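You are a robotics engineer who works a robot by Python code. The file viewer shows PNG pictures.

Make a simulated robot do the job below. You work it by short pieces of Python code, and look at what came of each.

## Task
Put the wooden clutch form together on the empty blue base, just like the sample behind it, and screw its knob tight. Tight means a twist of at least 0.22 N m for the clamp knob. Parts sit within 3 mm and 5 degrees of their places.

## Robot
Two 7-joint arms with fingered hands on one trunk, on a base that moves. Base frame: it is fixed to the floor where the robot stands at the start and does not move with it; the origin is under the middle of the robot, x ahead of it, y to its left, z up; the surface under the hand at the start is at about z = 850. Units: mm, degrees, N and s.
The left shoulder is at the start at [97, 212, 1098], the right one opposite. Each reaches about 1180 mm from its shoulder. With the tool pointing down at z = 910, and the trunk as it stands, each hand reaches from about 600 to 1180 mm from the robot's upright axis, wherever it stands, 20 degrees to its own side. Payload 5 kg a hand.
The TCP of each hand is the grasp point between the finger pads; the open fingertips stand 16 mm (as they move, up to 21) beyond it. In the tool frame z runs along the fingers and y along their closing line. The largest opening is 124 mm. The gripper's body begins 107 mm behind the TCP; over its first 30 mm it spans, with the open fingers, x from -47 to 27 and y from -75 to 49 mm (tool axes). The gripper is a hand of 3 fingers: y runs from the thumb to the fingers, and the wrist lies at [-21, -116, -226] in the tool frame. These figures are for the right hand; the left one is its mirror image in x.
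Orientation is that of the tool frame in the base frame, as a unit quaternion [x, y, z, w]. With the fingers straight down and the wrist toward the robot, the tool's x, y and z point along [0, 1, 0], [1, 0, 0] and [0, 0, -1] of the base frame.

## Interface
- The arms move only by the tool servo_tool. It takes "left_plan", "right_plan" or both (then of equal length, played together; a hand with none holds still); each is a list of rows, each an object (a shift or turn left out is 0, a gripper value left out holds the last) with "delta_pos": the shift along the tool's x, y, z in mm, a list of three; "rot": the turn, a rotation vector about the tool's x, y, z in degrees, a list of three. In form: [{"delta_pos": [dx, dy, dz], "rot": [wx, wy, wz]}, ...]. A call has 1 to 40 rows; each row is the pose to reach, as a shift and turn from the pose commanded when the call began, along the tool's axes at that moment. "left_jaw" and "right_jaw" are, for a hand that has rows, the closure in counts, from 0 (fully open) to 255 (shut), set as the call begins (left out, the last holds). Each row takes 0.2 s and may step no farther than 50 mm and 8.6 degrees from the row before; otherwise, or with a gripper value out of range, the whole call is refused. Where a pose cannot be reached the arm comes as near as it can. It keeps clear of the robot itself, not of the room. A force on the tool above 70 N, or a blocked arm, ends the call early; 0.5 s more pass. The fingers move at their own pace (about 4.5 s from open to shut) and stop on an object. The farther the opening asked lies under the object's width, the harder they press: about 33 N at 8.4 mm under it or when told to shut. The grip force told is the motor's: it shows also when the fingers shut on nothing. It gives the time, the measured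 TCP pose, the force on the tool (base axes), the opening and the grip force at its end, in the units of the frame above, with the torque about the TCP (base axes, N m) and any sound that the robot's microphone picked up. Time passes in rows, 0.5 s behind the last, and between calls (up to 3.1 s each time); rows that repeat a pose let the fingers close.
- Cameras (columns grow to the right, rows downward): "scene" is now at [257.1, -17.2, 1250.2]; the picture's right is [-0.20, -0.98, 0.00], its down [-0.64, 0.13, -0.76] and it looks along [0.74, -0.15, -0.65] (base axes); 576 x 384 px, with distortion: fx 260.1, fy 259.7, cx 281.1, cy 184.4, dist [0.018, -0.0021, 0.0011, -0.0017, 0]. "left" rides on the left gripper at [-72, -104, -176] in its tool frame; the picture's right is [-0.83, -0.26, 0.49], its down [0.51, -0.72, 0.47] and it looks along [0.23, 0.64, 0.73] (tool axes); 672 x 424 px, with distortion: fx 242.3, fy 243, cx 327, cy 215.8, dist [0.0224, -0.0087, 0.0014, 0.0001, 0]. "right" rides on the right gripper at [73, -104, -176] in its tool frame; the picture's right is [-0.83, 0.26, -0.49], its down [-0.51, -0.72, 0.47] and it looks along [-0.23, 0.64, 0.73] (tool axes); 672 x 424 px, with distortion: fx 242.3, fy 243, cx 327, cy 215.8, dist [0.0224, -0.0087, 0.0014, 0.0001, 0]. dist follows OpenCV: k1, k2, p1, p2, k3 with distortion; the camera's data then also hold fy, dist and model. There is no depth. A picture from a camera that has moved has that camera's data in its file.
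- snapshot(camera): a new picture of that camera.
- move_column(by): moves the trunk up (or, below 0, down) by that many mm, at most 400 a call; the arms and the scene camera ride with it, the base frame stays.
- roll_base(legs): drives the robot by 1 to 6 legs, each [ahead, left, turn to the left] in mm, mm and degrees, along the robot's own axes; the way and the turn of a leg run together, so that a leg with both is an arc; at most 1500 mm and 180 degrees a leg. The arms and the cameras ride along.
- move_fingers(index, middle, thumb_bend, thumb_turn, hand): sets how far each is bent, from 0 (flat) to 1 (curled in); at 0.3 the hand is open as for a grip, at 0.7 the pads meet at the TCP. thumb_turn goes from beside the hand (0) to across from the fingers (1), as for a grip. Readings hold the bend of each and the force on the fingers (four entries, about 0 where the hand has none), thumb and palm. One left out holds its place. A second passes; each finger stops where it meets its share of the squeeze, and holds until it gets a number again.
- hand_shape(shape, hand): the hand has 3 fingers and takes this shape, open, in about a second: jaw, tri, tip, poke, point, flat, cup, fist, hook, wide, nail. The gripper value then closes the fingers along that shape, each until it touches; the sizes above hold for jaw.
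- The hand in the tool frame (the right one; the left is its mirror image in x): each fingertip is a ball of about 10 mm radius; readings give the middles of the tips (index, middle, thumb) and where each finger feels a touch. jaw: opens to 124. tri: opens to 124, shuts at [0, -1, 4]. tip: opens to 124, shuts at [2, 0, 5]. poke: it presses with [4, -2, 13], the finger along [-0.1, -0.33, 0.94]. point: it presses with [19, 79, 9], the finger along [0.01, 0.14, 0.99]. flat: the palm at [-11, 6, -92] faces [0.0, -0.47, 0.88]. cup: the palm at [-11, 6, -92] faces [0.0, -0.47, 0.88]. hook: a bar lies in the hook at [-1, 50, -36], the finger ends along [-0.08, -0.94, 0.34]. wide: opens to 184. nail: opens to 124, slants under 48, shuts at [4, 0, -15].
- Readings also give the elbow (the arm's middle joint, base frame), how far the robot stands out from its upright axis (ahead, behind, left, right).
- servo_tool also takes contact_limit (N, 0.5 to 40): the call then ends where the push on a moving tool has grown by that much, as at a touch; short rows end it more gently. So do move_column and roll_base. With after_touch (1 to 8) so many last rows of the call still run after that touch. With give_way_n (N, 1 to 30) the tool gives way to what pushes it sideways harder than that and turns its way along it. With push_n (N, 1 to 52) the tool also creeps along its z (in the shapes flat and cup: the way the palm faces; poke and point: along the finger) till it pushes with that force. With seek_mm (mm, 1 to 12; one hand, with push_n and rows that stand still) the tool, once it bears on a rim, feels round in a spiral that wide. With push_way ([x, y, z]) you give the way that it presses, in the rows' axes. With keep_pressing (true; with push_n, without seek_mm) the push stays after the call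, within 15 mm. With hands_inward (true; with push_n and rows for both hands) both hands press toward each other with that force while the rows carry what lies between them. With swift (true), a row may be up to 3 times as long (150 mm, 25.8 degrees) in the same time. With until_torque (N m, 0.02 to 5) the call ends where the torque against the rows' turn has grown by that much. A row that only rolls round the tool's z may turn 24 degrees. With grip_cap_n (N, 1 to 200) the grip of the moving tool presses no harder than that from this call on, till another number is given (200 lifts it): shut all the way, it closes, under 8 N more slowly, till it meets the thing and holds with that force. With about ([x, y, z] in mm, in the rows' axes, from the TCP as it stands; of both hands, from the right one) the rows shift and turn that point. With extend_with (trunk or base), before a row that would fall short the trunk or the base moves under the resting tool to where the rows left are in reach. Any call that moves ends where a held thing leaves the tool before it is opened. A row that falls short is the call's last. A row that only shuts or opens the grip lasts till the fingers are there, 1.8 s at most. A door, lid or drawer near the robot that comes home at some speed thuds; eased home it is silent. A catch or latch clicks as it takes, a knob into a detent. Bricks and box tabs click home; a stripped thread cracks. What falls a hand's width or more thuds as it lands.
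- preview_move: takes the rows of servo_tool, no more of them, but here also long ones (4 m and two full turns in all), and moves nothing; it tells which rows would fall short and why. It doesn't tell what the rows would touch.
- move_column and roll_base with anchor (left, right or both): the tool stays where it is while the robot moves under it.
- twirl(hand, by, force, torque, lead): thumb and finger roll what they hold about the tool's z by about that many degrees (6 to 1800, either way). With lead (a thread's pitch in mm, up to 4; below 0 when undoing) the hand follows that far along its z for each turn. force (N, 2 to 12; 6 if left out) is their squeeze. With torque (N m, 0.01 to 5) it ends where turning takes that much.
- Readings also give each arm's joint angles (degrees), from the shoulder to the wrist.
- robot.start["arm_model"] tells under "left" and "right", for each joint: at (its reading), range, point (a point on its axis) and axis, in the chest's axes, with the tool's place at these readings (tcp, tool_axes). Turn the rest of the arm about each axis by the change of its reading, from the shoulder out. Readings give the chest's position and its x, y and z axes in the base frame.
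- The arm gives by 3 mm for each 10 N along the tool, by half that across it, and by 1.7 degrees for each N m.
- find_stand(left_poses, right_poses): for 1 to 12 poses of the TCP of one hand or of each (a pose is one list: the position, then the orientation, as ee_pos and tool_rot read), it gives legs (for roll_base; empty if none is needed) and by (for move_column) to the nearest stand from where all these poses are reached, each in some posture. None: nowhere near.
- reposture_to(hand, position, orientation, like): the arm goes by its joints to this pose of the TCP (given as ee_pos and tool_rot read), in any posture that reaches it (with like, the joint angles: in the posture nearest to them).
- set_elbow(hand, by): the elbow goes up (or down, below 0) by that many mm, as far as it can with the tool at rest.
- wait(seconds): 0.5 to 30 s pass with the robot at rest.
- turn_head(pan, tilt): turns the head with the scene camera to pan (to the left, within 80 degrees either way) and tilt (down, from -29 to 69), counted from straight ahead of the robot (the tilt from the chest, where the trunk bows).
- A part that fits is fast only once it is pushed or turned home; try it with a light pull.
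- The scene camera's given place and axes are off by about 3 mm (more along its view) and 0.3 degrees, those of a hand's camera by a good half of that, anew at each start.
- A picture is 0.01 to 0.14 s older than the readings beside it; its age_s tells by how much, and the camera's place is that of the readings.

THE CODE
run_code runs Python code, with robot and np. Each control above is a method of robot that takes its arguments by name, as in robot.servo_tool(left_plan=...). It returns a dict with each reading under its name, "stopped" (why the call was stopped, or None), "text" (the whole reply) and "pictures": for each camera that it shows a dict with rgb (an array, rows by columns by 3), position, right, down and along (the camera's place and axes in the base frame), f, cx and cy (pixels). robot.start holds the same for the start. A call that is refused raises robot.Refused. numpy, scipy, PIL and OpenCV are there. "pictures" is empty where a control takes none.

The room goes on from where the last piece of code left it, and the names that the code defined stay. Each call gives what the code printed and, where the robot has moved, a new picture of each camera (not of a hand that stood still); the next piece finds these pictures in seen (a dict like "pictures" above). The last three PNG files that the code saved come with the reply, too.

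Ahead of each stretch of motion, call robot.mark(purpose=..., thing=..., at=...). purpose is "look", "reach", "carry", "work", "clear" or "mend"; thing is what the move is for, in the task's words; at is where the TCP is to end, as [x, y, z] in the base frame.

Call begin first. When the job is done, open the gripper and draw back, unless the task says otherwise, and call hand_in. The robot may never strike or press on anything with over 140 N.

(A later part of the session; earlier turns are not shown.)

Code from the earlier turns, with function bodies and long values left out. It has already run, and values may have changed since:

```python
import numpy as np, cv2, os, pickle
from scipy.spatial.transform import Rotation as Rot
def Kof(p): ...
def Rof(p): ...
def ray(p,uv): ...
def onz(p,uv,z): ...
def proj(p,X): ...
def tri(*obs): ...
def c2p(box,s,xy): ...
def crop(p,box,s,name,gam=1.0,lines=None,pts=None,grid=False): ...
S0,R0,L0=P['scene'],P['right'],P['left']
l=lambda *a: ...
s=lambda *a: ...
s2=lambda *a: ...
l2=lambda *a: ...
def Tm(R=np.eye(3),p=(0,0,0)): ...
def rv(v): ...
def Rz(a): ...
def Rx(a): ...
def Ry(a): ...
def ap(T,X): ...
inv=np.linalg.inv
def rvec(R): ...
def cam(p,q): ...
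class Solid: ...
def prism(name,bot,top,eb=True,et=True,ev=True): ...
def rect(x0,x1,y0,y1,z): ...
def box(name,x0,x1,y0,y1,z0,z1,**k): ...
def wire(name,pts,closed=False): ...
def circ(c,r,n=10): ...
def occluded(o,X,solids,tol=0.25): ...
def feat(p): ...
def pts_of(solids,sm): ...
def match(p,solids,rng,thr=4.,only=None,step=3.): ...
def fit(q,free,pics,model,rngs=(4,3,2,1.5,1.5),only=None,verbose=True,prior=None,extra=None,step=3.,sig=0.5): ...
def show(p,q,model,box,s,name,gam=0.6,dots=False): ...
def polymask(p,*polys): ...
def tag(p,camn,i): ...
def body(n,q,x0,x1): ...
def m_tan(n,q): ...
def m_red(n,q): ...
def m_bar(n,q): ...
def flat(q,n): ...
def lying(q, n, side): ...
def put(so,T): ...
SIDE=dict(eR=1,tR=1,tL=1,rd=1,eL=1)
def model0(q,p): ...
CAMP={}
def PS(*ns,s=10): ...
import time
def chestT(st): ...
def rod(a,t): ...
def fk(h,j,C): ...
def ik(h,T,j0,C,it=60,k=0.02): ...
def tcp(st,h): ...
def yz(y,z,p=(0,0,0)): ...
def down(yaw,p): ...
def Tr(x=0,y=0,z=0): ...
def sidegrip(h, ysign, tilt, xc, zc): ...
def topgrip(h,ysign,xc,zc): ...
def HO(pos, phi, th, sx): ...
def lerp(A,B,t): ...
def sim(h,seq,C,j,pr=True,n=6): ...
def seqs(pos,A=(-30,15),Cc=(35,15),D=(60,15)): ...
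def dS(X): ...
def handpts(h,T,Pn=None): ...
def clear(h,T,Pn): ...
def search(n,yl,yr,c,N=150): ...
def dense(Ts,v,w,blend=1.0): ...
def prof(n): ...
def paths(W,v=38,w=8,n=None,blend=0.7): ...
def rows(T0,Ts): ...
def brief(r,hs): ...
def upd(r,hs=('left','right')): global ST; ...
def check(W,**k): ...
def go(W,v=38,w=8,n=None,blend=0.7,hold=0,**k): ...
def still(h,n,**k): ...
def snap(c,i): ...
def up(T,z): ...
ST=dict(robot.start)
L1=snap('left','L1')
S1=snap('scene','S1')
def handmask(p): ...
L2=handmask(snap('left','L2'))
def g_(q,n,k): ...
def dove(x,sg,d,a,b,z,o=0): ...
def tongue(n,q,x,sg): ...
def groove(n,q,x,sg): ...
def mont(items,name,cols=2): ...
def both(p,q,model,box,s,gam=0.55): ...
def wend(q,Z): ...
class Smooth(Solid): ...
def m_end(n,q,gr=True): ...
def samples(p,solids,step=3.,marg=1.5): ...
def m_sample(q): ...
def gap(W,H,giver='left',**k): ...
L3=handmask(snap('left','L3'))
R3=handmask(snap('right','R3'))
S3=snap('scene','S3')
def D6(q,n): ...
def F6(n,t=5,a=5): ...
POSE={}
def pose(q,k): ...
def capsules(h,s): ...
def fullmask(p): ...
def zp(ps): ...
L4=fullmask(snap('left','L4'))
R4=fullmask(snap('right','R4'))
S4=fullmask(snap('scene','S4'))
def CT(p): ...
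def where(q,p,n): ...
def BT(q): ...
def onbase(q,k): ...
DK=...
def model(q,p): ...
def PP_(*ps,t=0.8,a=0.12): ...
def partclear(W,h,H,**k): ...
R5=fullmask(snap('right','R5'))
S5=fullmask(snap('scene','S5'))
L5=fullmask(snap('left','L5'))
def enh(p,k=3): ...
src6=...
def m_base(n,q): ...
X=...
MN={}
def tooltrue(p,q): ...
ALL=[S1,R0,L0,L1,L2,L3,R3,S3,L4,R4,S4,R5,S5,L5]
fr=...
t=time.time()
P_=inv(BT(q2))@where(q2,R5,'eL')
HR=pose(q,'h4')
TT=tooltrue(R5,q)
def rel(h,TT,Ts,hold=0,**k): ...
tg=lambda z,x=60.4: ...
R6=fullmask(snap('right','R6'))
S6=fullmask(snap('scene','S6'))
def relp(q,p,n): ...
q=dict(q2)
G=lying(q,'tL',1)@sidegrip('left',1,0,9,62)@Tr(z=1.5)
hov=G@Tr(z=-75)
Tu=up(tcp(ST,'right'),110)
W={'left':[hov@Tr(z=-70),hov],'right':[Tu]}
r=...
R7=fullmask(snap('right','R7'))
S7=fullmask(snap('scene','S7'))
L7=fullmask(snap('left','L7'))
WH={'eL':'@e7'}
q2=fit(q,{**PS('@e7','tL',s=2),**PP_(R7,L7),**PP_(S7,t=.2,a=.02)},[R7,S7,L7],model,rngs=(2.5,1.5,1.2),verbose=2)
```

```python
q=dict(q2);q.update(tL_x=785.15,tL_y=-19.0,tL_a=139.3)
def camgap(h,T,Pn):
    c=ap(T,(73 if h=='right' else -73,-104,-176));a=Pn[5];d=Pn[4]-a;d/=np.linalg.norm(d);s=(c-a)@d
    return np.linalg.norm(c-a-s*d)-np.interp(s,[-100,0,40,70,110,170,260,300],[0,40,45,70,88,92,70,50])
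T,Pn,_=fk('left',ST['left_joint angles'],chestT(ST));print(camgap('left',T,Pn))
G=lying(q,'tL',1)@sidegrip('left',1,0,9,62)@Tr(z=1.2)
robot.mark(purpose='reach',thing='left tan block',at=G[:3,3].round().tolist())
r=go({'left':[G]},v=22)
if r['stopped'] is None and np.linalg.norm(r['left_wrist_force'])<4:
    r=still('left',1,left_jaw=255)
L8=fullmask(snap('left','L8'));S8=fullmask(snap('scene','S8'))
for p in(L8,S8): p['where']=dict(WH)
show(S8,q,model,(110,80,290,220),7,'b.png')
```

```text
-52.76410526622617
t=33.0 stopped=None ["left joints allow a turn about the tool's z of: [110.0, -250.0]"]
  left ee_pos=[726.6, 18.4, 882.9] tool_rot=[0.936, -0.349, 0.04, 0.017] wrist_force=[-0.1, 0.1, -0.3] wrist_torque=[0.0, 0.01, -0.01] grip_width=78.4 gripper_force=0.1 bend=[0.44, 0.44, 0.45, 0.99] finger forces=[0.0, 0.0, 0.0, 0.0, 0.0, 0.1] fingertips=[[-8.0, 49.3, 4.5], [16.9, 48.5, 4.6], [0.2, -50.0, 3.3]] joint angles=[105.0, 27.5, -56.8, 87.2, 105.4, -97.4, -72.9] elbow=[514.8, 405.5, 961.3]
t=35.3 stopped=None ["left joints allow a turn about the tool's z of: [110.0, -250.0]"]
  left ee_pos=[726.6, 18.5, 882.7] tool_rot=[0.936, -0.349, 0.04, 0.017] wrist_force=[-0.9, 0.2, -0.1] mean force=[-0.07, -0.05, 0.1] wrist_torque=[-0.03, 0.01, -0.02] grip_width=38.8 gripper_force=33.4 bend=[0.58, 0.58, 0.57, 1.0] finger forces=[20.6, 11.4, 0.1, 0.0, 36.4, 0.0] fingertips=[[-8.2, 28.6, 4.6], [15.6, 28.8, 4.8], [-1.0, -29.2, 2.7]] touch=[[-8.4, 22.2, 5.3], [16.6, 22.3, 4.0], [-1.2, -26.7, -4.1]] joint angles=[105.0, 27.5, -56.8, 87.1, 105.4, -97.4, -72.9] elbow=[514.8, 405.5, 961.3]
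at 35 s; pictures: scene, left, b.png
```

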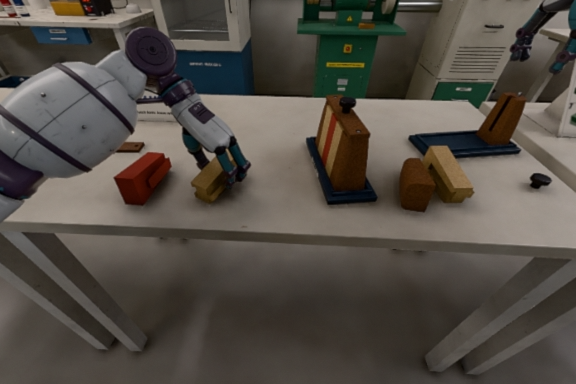

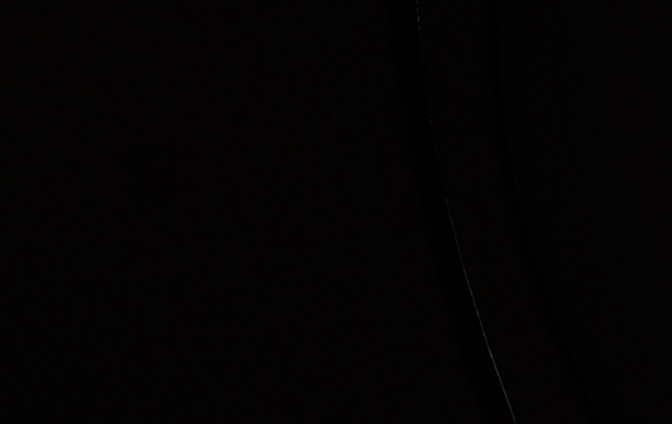

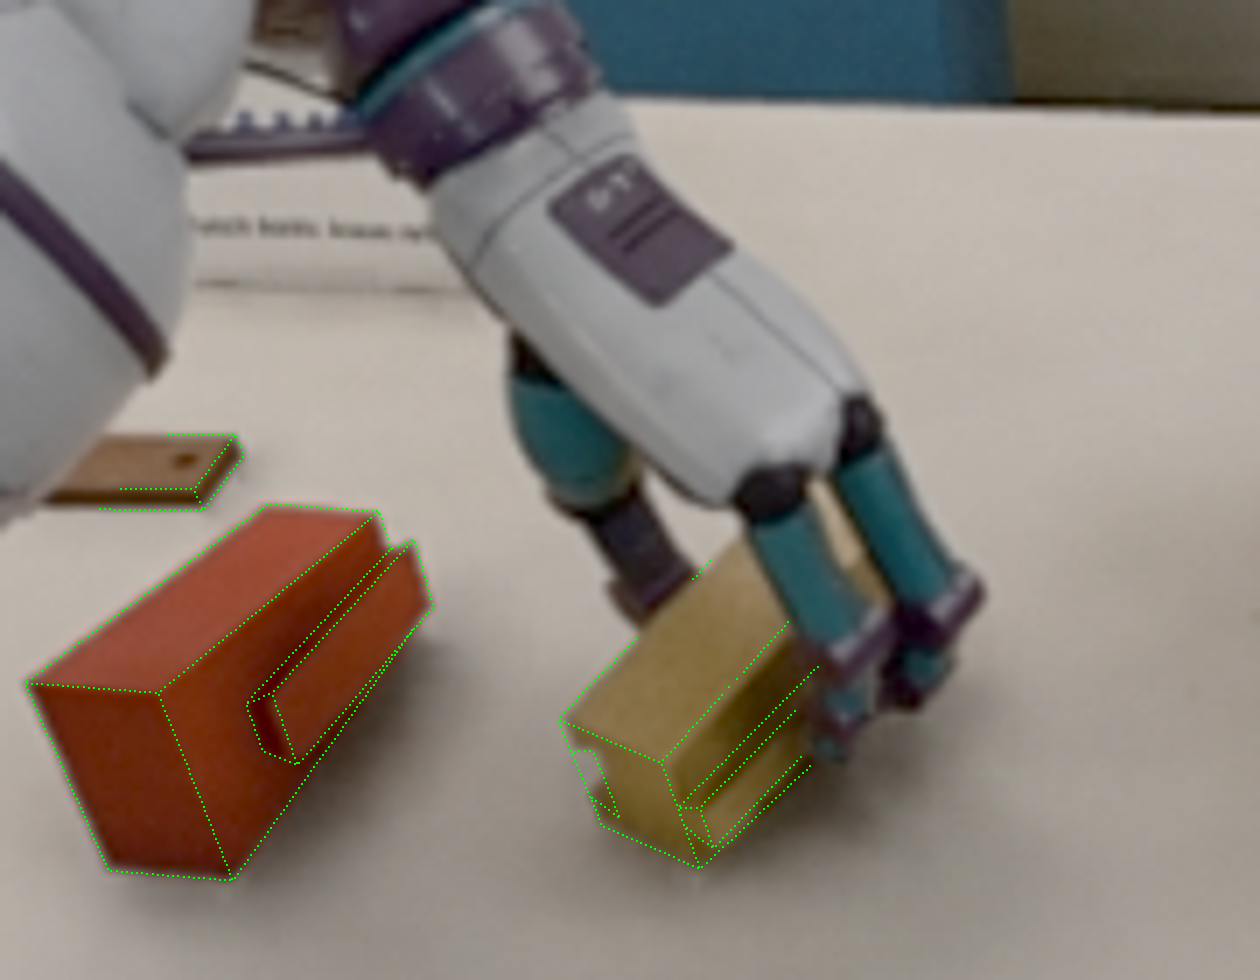

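```python
HL=inv(tcp(ST,'left'))@lying(q,'tL',1)
Hh=Tm(Rz(-50)@Rx(18),(750,-110,1005))
GR=topgrip('right',1,0.5,99)
TLh=Hh@inv(HL); TRp=Hh@GR@Tr(z=-65)
W={'left':[up(tcp(ST,'left'),80),TLh],'right':[up(lerp(tcp(ST,'right'),TRp,0.6),45),TRp]}
check(W);gap(W,HL)
PPp=paths(W);print(np.round([dS(ap(T@HL,np.array(rect(-20,30,-35,35,0)+rect(-20,30,-24,24,126)))).min() for T in PPp['left']]))
```

```text
rows 18 every row is in reach
left fingertips at the last pose, as now bent (base frame): [[756.0, -155.0, 1075.0], [762.0, -150.0, 1053.0], [722.0, -108.0, 1069.0]]
right fingertips at the last pose, as now bent (base frame): [[739.0, -106.0, 1175.0], [755.0, -125.0, 1175.0], [675.0, -171.0, 1147.0]]
  left err 0.0 margin 17 sample 54 table 39 [104.  22. -51.  81. 124. -67.  23.] [525. 369. 949.]
  right err 0.0 margin 22 sample 122 table 264 [  3. 125.  52. 116. 108. -35.  17.] [ 274. -590. 1334.]
gap [652. 619. 575. 531. 489. 449. 411. 375. 340. 301. 255. 203. 151. 100.  53.  24.  16.  13.]
[188. 188. 185. 179. 172. 165. 159. 152. 145. 137. 130. 122. 113. 105.  95.  86.  78.  74.]
at 35 s; pictures: scene
```

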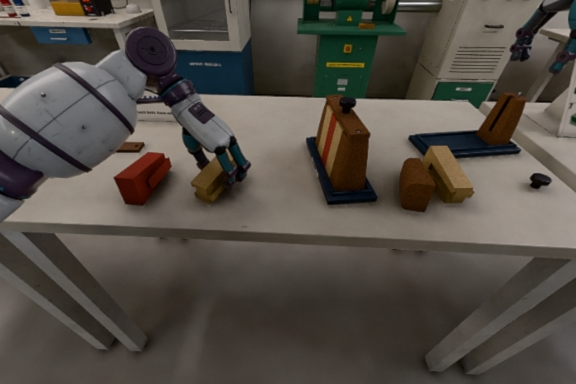

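```python
robot.mark(purpose='carry',thing='left tan block',at=TLh[:3,3].round().tolist())
r=go(W)
def snaps(i,wh,cams='LRS'):
    o=[]
    for c in cams:
        p=fullmask(snap(dict(L='left',R='right',S='scene')[c],c+str(i)));p['where']={**WH,**wh};globals()[c+str(i)]=p;o.append(p)
    return o
def PN(ps):
    o={}
    for p in ps: o.update(PP_(p,t=.3,a=.03) if p['cam']=='scene' else PP_(p,t=.6,a=.08))
    return o
POSE['h9']=tcp(ST,'left')@HL
ps=snaps(9,{'tL':'h9'})
q2=fit(q,{**F6('h9'),**PN(ps)},ps,model,rngs=(5,3,2,1.5))
print(inv(tooltrue(R9,q2))@pose(q2,'h9')@GR)
def show3(ps,q,n,name='a.png',c=(0,0,63),rad=100):
    it=[]
    for p in ps:
        pc=cam(p,q);X=ap(where(q,p,n),c);u=proj(pc,X);h=int(pc['f']*rad/((X-pc['position'])@pc['along']));b=tuple(int(v) for v in(u[0]-h,u[1]-h,u[0]+h,u[1]+h))
        it.append(lambda f,p=p,b=b,h=h:show(p,q,model,b,350/h,f))
    mont(it,name)
show3(ps,q2,'tL')
```

```text
t=39.4 stopped=None ["left joints allow a turn about the tool's z of: [100.0, -120.0]", "right joints allow a turn about the tool's z of: [140.0, -150.0]"]
  left ee_pos=[743.9, -128.9, 1070.1] tool_rot=[0.762, 0.274, -0.55, 0.204] wrist_force=[0.1, 0.4, -2.2] wrist_torque=[0.0, -0.02, 0.03] grip_width=38.8 gripper_force=33.0 bend=[0.58, 0.57, 0.57, 1.0] finger forces=[20.1, 12.9, 0.0, 0.0, 37.8, 0.1] fingertips=[[-8.2, 28.6, 4.6], [15.6, 28.8, 4.8], [-0.7, -28.0, 1.7]] touch=[[-8.2, 21.9, 3.9], [16.3, 22.3, 4.2], [-0.1, -26.7, -3.3]] joint angles=[106.3, 24.2, -55.6, 80.4, 128.4, -64.7, 20.9] elbow=[527.5, 381.5, 969.9]
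  right ee_pos=[711.0, -141.9, 1165.7] tool_rot=[0.418, 0.896, 0.138, 0.067] wrist_force=[0.9, -0.7, 0.8] wrist_torque=[-0.01, -0.03, 0.0] grip_width=75.3 gripper_force=0.1 bend=[0.46, 0.46, 0.46, 0.99] finger forces=[0.0, 0.1, 0.0, 0.0, 0.0, 0.1] fingertips=[[9.5, 46.7, 5.4], [-15.7, 46.7, 4.9], [0.6, -48.6, 3.6]] joint angles=[9.8, 128.9, 41.9, 115.5, 115.2, -29.4, 12.0] elbow=[258.0, -568.3, 1376.4]
L9 n=335 med=0.17 | R9 n=558 med=0.14 | S9 n=891 med=0.18
h9_t0=1.91(0.18), h9_t1=0.36(0.15), h9_t2=-0.80(0.21), h9_r0=0.39(0.10), h9_r1=-0.14(0.09), h9_r2=-4.24(0.14)
[[ 1.   -0.08 -0.01 -0.65]
 [ 0.08  1.    0.02 -0.79]
 [ 0.01 -0.02  1.   61.53]
 [ 0.    0.    0.    1.  ]]
at 39 s; pictures: scene, right, left, a.png
```

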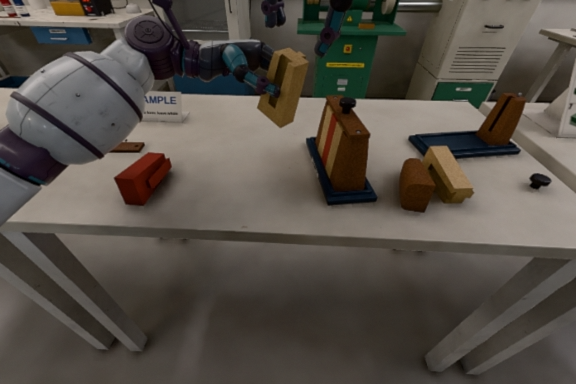

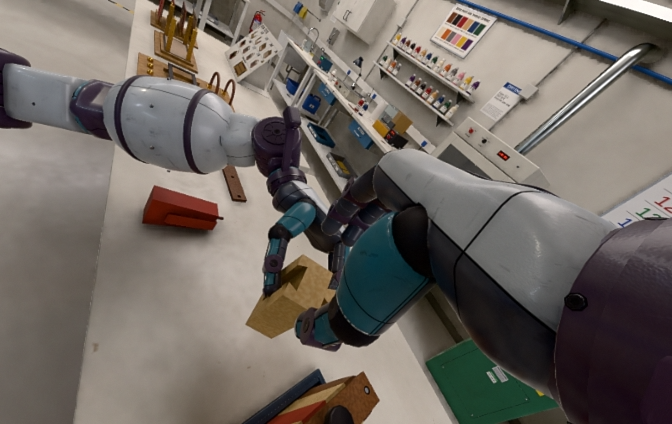

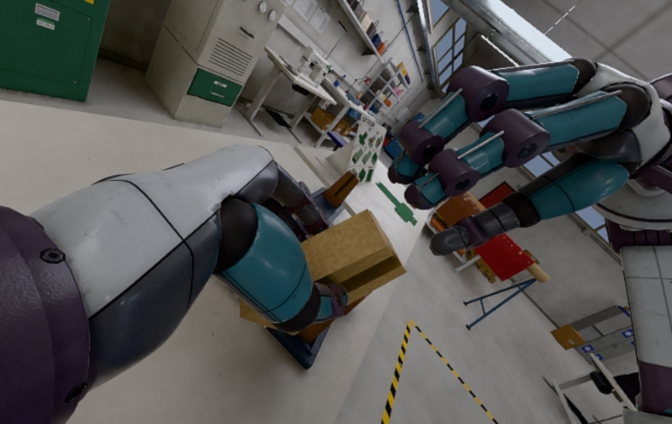

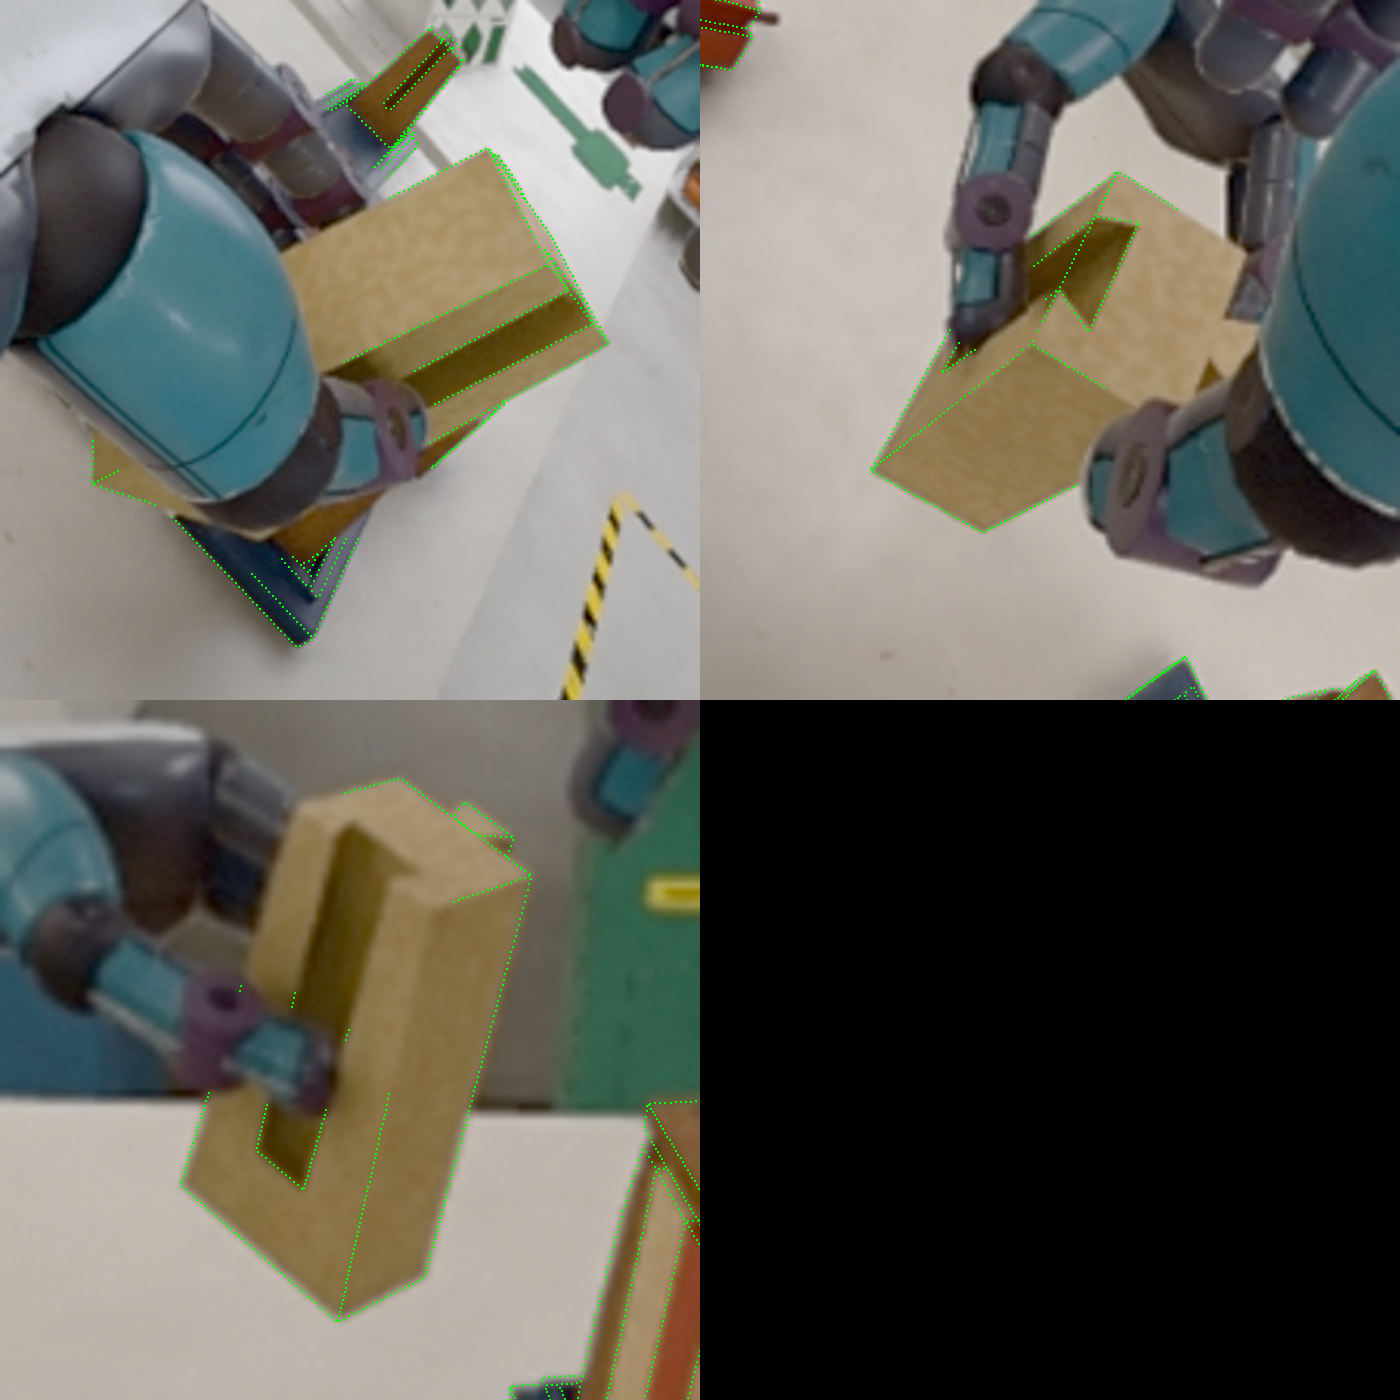

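```python
q=dict(q2)
TRg=pose(q,'h9')@GR@Tr(y=0.3)
TT=tooltrue(R9,q)
robot.mark(purpose='reach',thing='left tan block (hand-over)',at=TRg[:3,3].round().tolist())
r=rel('right',TT,[lerp(TT,TRg,t) for t in prof(5)[0]],right_jaw=112)
if r['stopped'] is None and np.linalg.norm(r['right_wrist_force'])<3:
    r=still('right',1,right_jaw=255);brief(r,['left'])
    ff=r['right_finger forces']
    if min(ff[0],ff[1],ff[4])>5:
        Tb=tcp(ST,'left')@Tr(z=-75)
        robot.mark(purpose='clear',thing='left tan block (hand-over)',at=Tb[:3,3].round().tolist())
        r=still('left',1,left_jaw=95)
        if r['left_grip_width']>65 and max(r['left_finger forces'])<1: r=go({'left':[Tb]},v=30);brief(r,['right'])
ps=snaps(10,{'tL':('R10','h10')})
POSE['h10']=inv(tooltrue(R10,q))@pose(q,'h9')
q2=fit(q,{**F6('h10'),**PN(ps)},ps,model,rngs=(4,2,1.5,1.2))
print(pose(q2,'h10'));show3(ps,q2,'tL')
```

```text
t=40.8 stopped=None ["right joints allow a turn about the tool's z of: [0.0, 0.0]"]
  right ee_pos=[725.0, -131.3, 1106.1] tool_rot=[0.454, 0.876, 0.148, 0.066] wrist_force=[0.6, -1.0, -0.1] wrist_torque=[0.02, -0.02, 0.01] grip_width=68.3 gripper_force=0.1 bend=[0.48, 0.48, 0.48, 1.0] finger forces=[0.0, 0.1, 0.1, 0.0, 0.0, 0.0] fingertips=[[8.7, 44.4, 4.7], [-15.9, 44.2, 4.6], [0.1, -44.4, 3.6]] joint angles=[11.0, 135.1, 31.9, 119.1, 100.4, -17.4, 31.1] elbow=[271.6, -537.3, 1406.2]
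t=42.5 stopped=None ["right joints allow a turn about the tool's z of: [0.0, 0.0]"]
  right ee_pos=[724.6, -130.6, 1105.4] tool_rot=[0.454, 0.876, 0.147, 0.066] wrist_force=[0.3, 0.2, 0.6] mean force=[0.59, 0.28, 0.11] wrist_torque=[0.02, 0.02, -0.05] grip_width=45.0 gripper_force=32.9 bend=[0.55, 0.54, 0.57, 1.0] finger forces=[20.5, 11.1, 0.0, 0.0, 30.7, 0.1] fingertips=[[8.2, 33.5, 5.4], [-15.5, 33.8, 4.2], [0.3, -32.3, 2.9]] touch=[[8.1, 27.2, 4.5], [-15.8, 26.8, 5.0], [-0.1, -25.2, 4.0]] joint angles=[11.0, 135.1, 31.9, 119.1, 100.3, -17.4, 31.1] elbow=[271.6, -537.3, 1406.2]
t=42.5 stopped=None ["right joints allow a turn about the tool's z of: [0.0, 0.0]"]
  left ee_pos=[743.7, -128.9, 1069.9] tool_rot=[0.762, 0.275, -0.55, 0.204] wrist_force=[-1.0, -0.5, -2.5] mean force=[-0.52, -0.34, -1.96] wrist_torque=[0.0, -0.08, 0.03] grip_width=39.3 gripper_force=32.8 bend=[0.58, 0.58, 0.57, 1.0] finger forces=[20.3, 12.8, 0.1, 0.1, 38.6, 0.1] fingertips=[[-9.0, 27.6, 5.1], [14.6, 29.0, 5.2], [-0.7, -28.0, 1.7]] touch=[[-8.8, 22.3, 4.9], [14.9, 22.1, 3.8], [-0.3, -27.0, -4.2]] joint angles=[106.4, 24.3, -55.6, 80.4, 128.4, -64.7, 20.8] elbow=[527.5, 381.5, 969.9]
t=44.2 stopped=None ["left joints allow a turn about the tool's z of: [100.0, -120.0]"]
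  left ee_pos=[743.9, -129.0, 1069.9] tool_rot=[0.762, 0.275, -0.55, 0.205] wrist_force=[0.5, -0.7, 0.3] mean force=[-0.36, 0.14, -0.64] wrist_torque=[-0.04, -0.03, 0.0] grip_width=78.2 gripper_force=0.1 bend=[0.45, 0.45, 0.45, 1.0] finger forces=[0.0, 0.0, 0.1, 0.0, 0.0, 0.1] fingertips=[[-8.8, 48.1, 4.6], [15.3, 49.2, 4.9], [0.5, -49.4, 4.0]] joint angles=[106.3, 24.2, -55.6, 80.4, 128.4, -64.6, 20.9] elbow=[527.5, 381.5, 969.9]
t=45.6 stopped=None ["left joints allow a turn about the tool's z of: [80.0, -110.0]"]
  left ee_pos=[799.0, -83.3, 1092.7] tool_rot=[0.762, 0.275, -0.55, 0.205] wrist_force=[0.2, 0.6, -0.7] wrist_torque=[-0.02, 0.0, 0.01] grip_width=77.8 gripper_force=0.1 bend=[0.45, 0.45, 0.45, 1.0] finger forces=[0.1, 0.1, 0.0, 0.0, 0.0, 0.0] fingertips=[[-8.8, 48.1, 4.6], [15.3, 49.2, 4.9], [0.5, -49.4, 4.0]] joint angles=[110.0, 22.8, -53.8, 68.8, 131.0, -72.8, 16.3] elbow=[537.3, 368.4, 995.5]
t=45.6 stopped=None ["left joints allow a turn about the tool's z of: [80.0, -110.0]"]
  right ee_pos=[724.4, -130.8, 1104.9] tool_rot=[0.455, 0.876, 0.147, 0.066] wrist_force=[0.7, 0.1, -0.6] wrist_torque=[-0.02, 0.06, -0.04] grip_width=43.7 gripper_force=33.5 bend=[0.55, 0.55, 0.57, 1.0] finger forces=[20.2, 10.8, 0.0, 0.0, 31.9, 0.0] fingertips=[[9.3, 32.8, 4.8], [-14.8, 34.4, 5.3], [0.0, -33.4, 2.3]] touch=[[8.7, 26.0, 5.1], [-14.3, 26.0, 5.5], [0.6, -26.1, 4.4]] joint angles=[11.1, 135.1, 31.9, 119.1, 100.4, -17.5, 31.1] elbow=[271.9, -537.2, 1404.1]
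L10 n=256 med=0.14 | R10 n=685 med=0.13 | S10 n=948 med=0.18
h10_t0=-0.25(0.10), h10_t1=-1.97(0.14), h10_t2=-0.90(0.31), h10_r0=0.33(0.10), h10_r1=-0.38(0.08), h10_r2=0.66(0.14)
[[ -1.     0.02   0.01  -3.14]
 [  0.02   1.    -0.01  -0.41]
 [ -0.01  -0.01  -1.   104.41]
 [  0.     0.     0.     1.  ]]
at 46 s; pictures: scene, right, left, a.png
```

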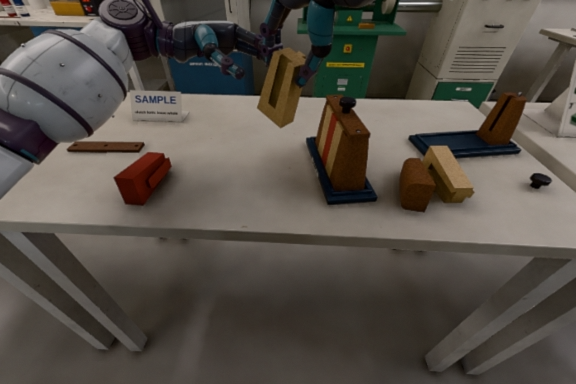

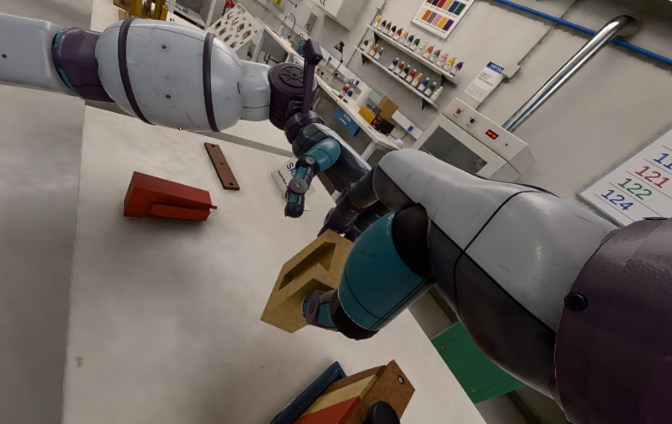

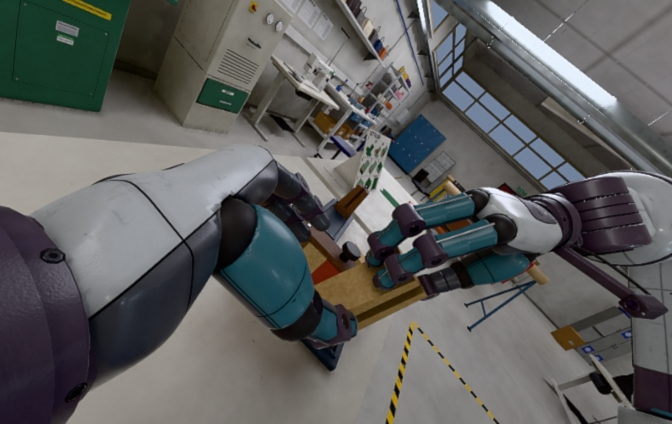

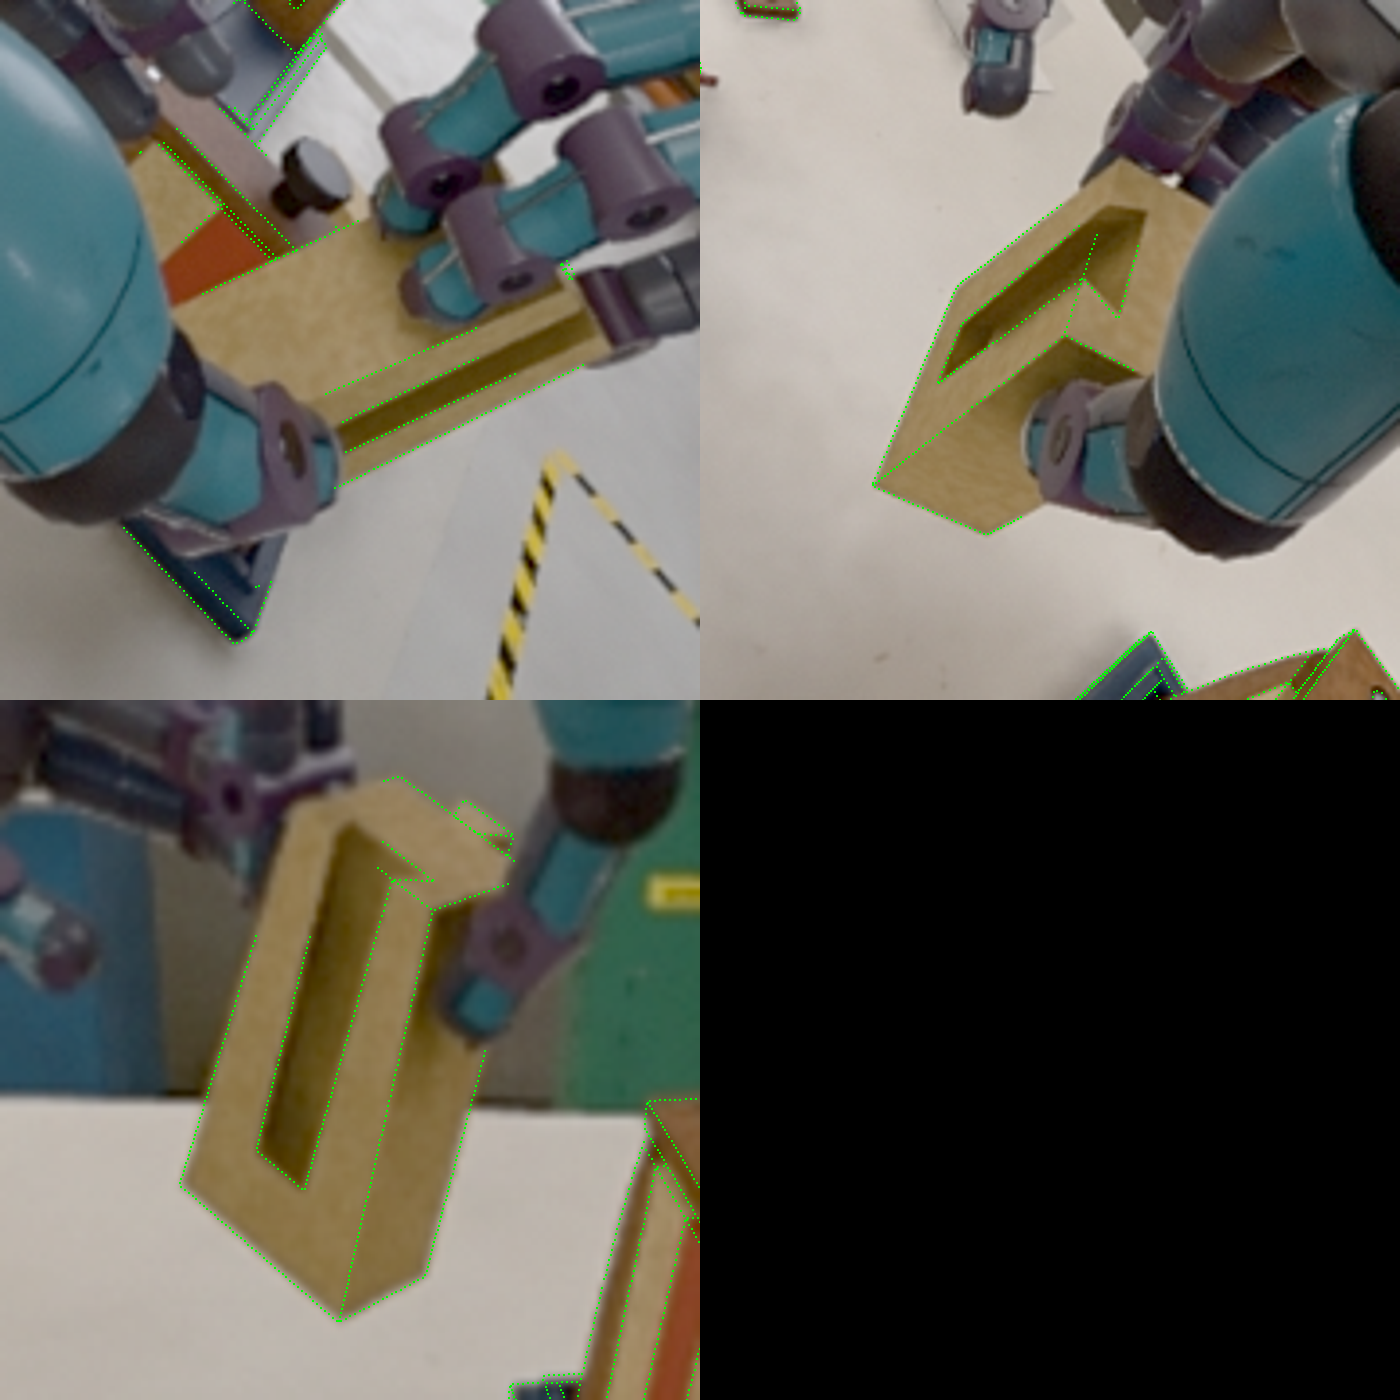

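```python
q=dict(q2);HR=pose(q,'h10')
tg=lambda z,dx=0,dy=0:BT(q)@Tr(40.1+dx,-0.7+dy,z)@inv(HR)
T0=tcp(ST,'right')
v1=Tm(rv(rvec(down(35,(0,0,0))@inv(T0))*0.7)@T0[:3,:3],T0[:3,3]+[10,-10,85])
v2=Tm(tg(0)[:3,:3],(760,-450,1185))
W={'right':[v1,v2,tg(125,-25),tg(104,-6)]}
check(W,blend=1.2);partclear(W,'right',HR,blend=1.2)
pv=robot.preview_move(right_plan=rows(T0,paths(W,blend=1.2)['right']))
if 'every row is in reach' in pv['text']:
    robot.mark(purpose='carry',thing='tan block into the right end block',at=tg(0)[:3,3].round().tolist())
    r=go(W,blend=1.2)
    ps=snaps(11,{'tL':('R11','h10')})
    PS2=[R7,S7,L10,R10,S10]+ps
    q2=fit(q,{**F6('h10'),**PN(PS2),**PS('@e7',s=1)},PS2,model,rngs=(3,2,1.5,1.2),prior=zp(PS2))
    relp(q2,R11,'tL');relp(q2,R11,'eL');show3(ps,q2,'tL',c=(20,0,10),rad=130)
```

```text
rows 18 every row is in reach
right fingertips at the last pose, as now bent (base frame): [[800.0, -671.0, 1068.0], [798.0, -695.0, 1068.0], [733.0, -674.0, 1071.0]]
  right err 0.0 margin 14 sample 100 table 258 [  3. 108.  39.  79. 101. -62.   7.] [ 213. -658. 1229.]
[ 52.  48.  44.  51.  54.  55.  54.  63.  89. 122. 153. 181. 211. 243. 276. 309. 334. 346.]
t=49.7 stopped=None ["right joints allow a turn about the tool's z of: [150.0, -90.0]"]
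  right ee_pos=[768.8, -676.9, 1074.8] tool_rot=[0.74, 0.673, 0.004, -0.007] wrist_force=[0.0, -0.1, -1.9] wrist_torque=[-0.04, -0.04, -0.01] grip_width=43.0 gripper_force=32.7 bend=[0.55, 0.55, 0.57, 1.0] finger forces=[19.9, 11.2, 0.1, 0.0, 31.2, 0.0] fingertips=[[7.8, 33.2, 4.7], [-15.6, 33.4, 4.5], [1.1, -33.0, 2.8]] touch=[[7.3, 25.6, 4.9], [-15.5, 26.4, 5.3], [1.2, -25.3, 3.3]] joint angles=[12.4, 114.9, 21.1, 78.0, 111.8, -53.9, 3.7] elbow=[209.2, -638.7, 1281.2]
R7 n=716 med=0.17 | S7 n=952 med=0.16 | L10 n=255 med=0.17 | R10 n=684 med=0.15 | S10 n=950 med=0.18 | L11 n=323 med=0.18 | R11 n=823 med=0.23 | S11 n=917 med=0.17
h10_t0=-0.18(0.09), h10_t1=-1.83(0.12), h10_t2=-1.48(0.26), h10_r0=0.18(0.08), h10_r1=-0.39(0.07), h10_r2=0.21(0.13), @e7_x=60.61(0.14), @e7_y=-0.64(0.15), @e7_a=-0.89(0.31)
tL on base [ 33.37   3.63 104.1 ] [ 0.05  0.35 -0.11] top [ 34.14   3.51 229.66]
eL on base [60.61 -0.64  0.  ] [ 0.    0.   -0.89] top [ 60.61  -0.64 125.57]
at 50 s; pictures: scene, right, a.png
```

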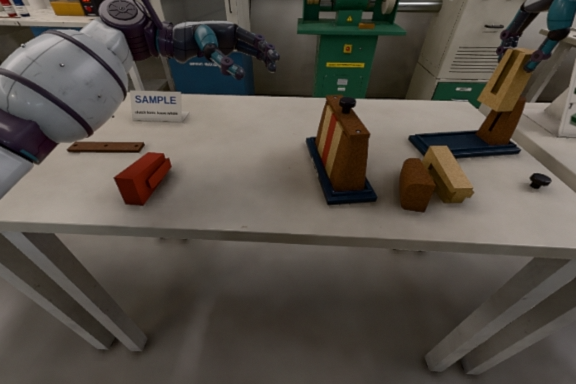

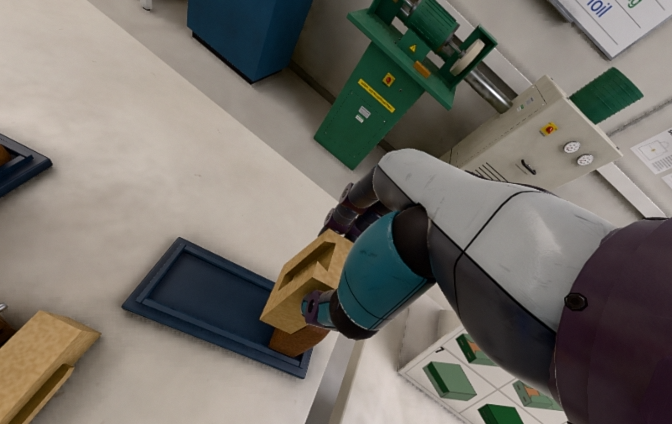

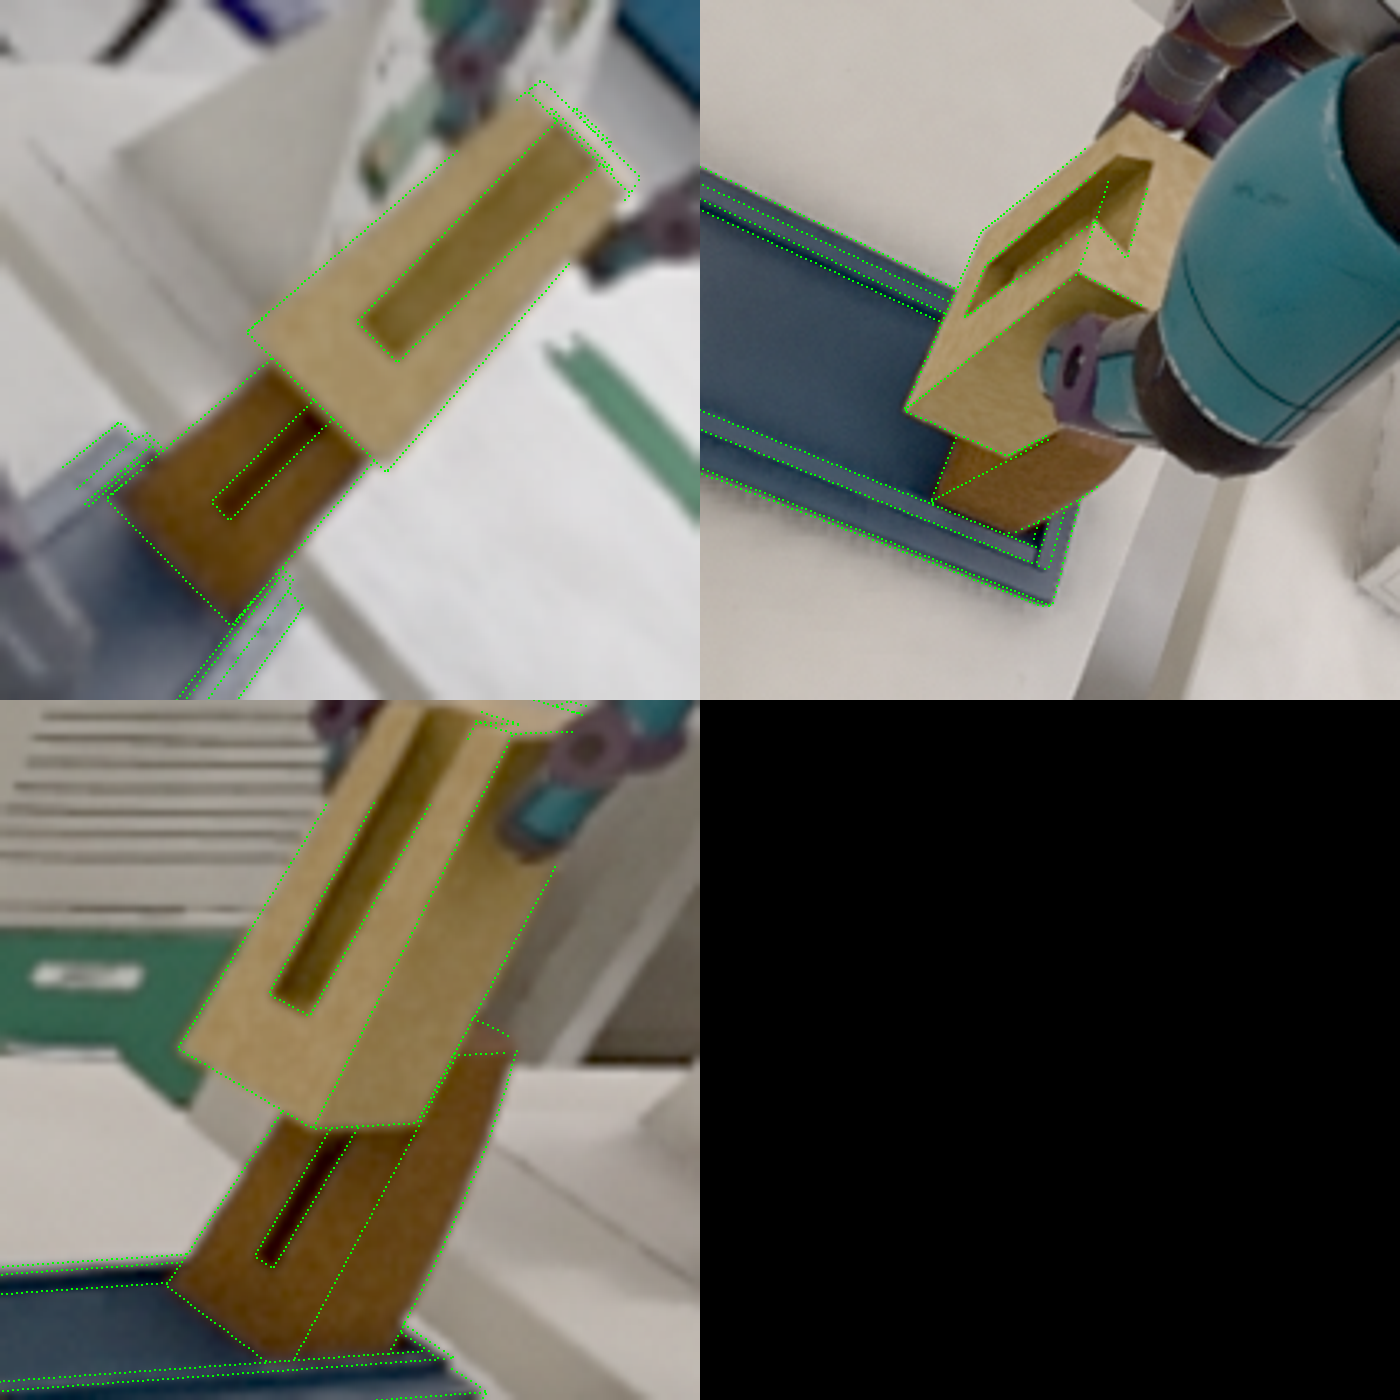

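```python
q=dict(q2);HR=pose(q,'h10');TT=tooltrue(R11,q)
tg=lambda z,dx=0,dy=0:BT(q)@Tm(Rz(-0.5),(40.5+dx,-0.5+dy,z))@inv(HR)
robot.mark(purpose='carry',thing='tan block into the right end block',at=tg(0)[:3,3].round().tolist())
r=rel('right',TT,[lerp(TT,tg(97.5),t) for t in(0.4,0.75,0.92,1)],hold=2)
ps=snaps(12,{'tL':('R12','h10')})
PS2=[R7,S7,R10,S10,L10,R11,L11,S11]+ps
# the left and scene cameras stand still: one pose correction each
q2=fit(q,{**F6('h10'),**PN(PS2),**PS('@e7',s=1)},PS2,model,rngs=(2,1.5,1.2),prior=zp(PS2))
relp(q2,R12,'tL');relp(q2,R12,'eL');show3(ps,q2,'tL',c=(20,0,10),rad=130)
```

```text
t=51.0 stopped=None ["right joints allow a turn about the tool's z of: [150.0, -90.0]"]
  right ee_pos=[762.1, -683.3, 1066.5] tool_rot=[0.742, 0.671, 0.001, -0.004] wrist_force=[-0.2, 0.5, -2.1] mean force=[0.03, -0.14, -1.98] wrist_torque=[0.03, -0.04, 0.01] grip_width=42.6 gripper_force=32.7 bend=[0.55, 0.55, 0.57, 1.0] finger forces=[19.8, 11.5, 0.1, 0.1, 31.3, 0.1] fingertips=[[8.6, 33.1, 5.5], [-15.6, 33.4, 4.5], [1.1, -33.0, 2.8]] touch=[[9.9, 25.6, 4.7], [-14.6, 26.6, 5.6], [0.8, -25.8, 4.1]] joint angles=[13.4, 114.0, 20.0, 78.9, 110.2, -53.7, 4.4] elbow=[204.8, -643.8, 1276.4]
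R7 n=716 med=0.17 | S7 n=953 med=0.16 | R10 n=682 med=0.16 | S10 n=951 med=0.18 | L10 n=253 med=0.17 | R11 n=820 med=0.22 | L11 n=324 med=0.18 | S11 n=917 med=0.17 | L12 n=322 med=0.18 | R12 n=803 med=0.18 | S12 n=911 med=0.17
h10_t0=-0.22(0.07), h10_t1=-1.78(0.11), h10_t2=-1.96(0.23), h10_r0=0.10(0.07), h10_r1=-0.33(0.05), h10_r2=0.22(0.10), @e7_x=60.65(0.13), @e7_y=-0.63(0.14), @e7_a=-0.91(0.29)
tL on base [40.67 -1.98 96.03] [-0.04 -0.12 -0.61] top [ 40.4   -1.88 221.6 ]
eL on base [60.65 -0.63  0.  ] [ 0.    0.   -0.91] top [ 60.65  -0.63 125.57]
at 51 s; pictures: scene, right, a.png
```

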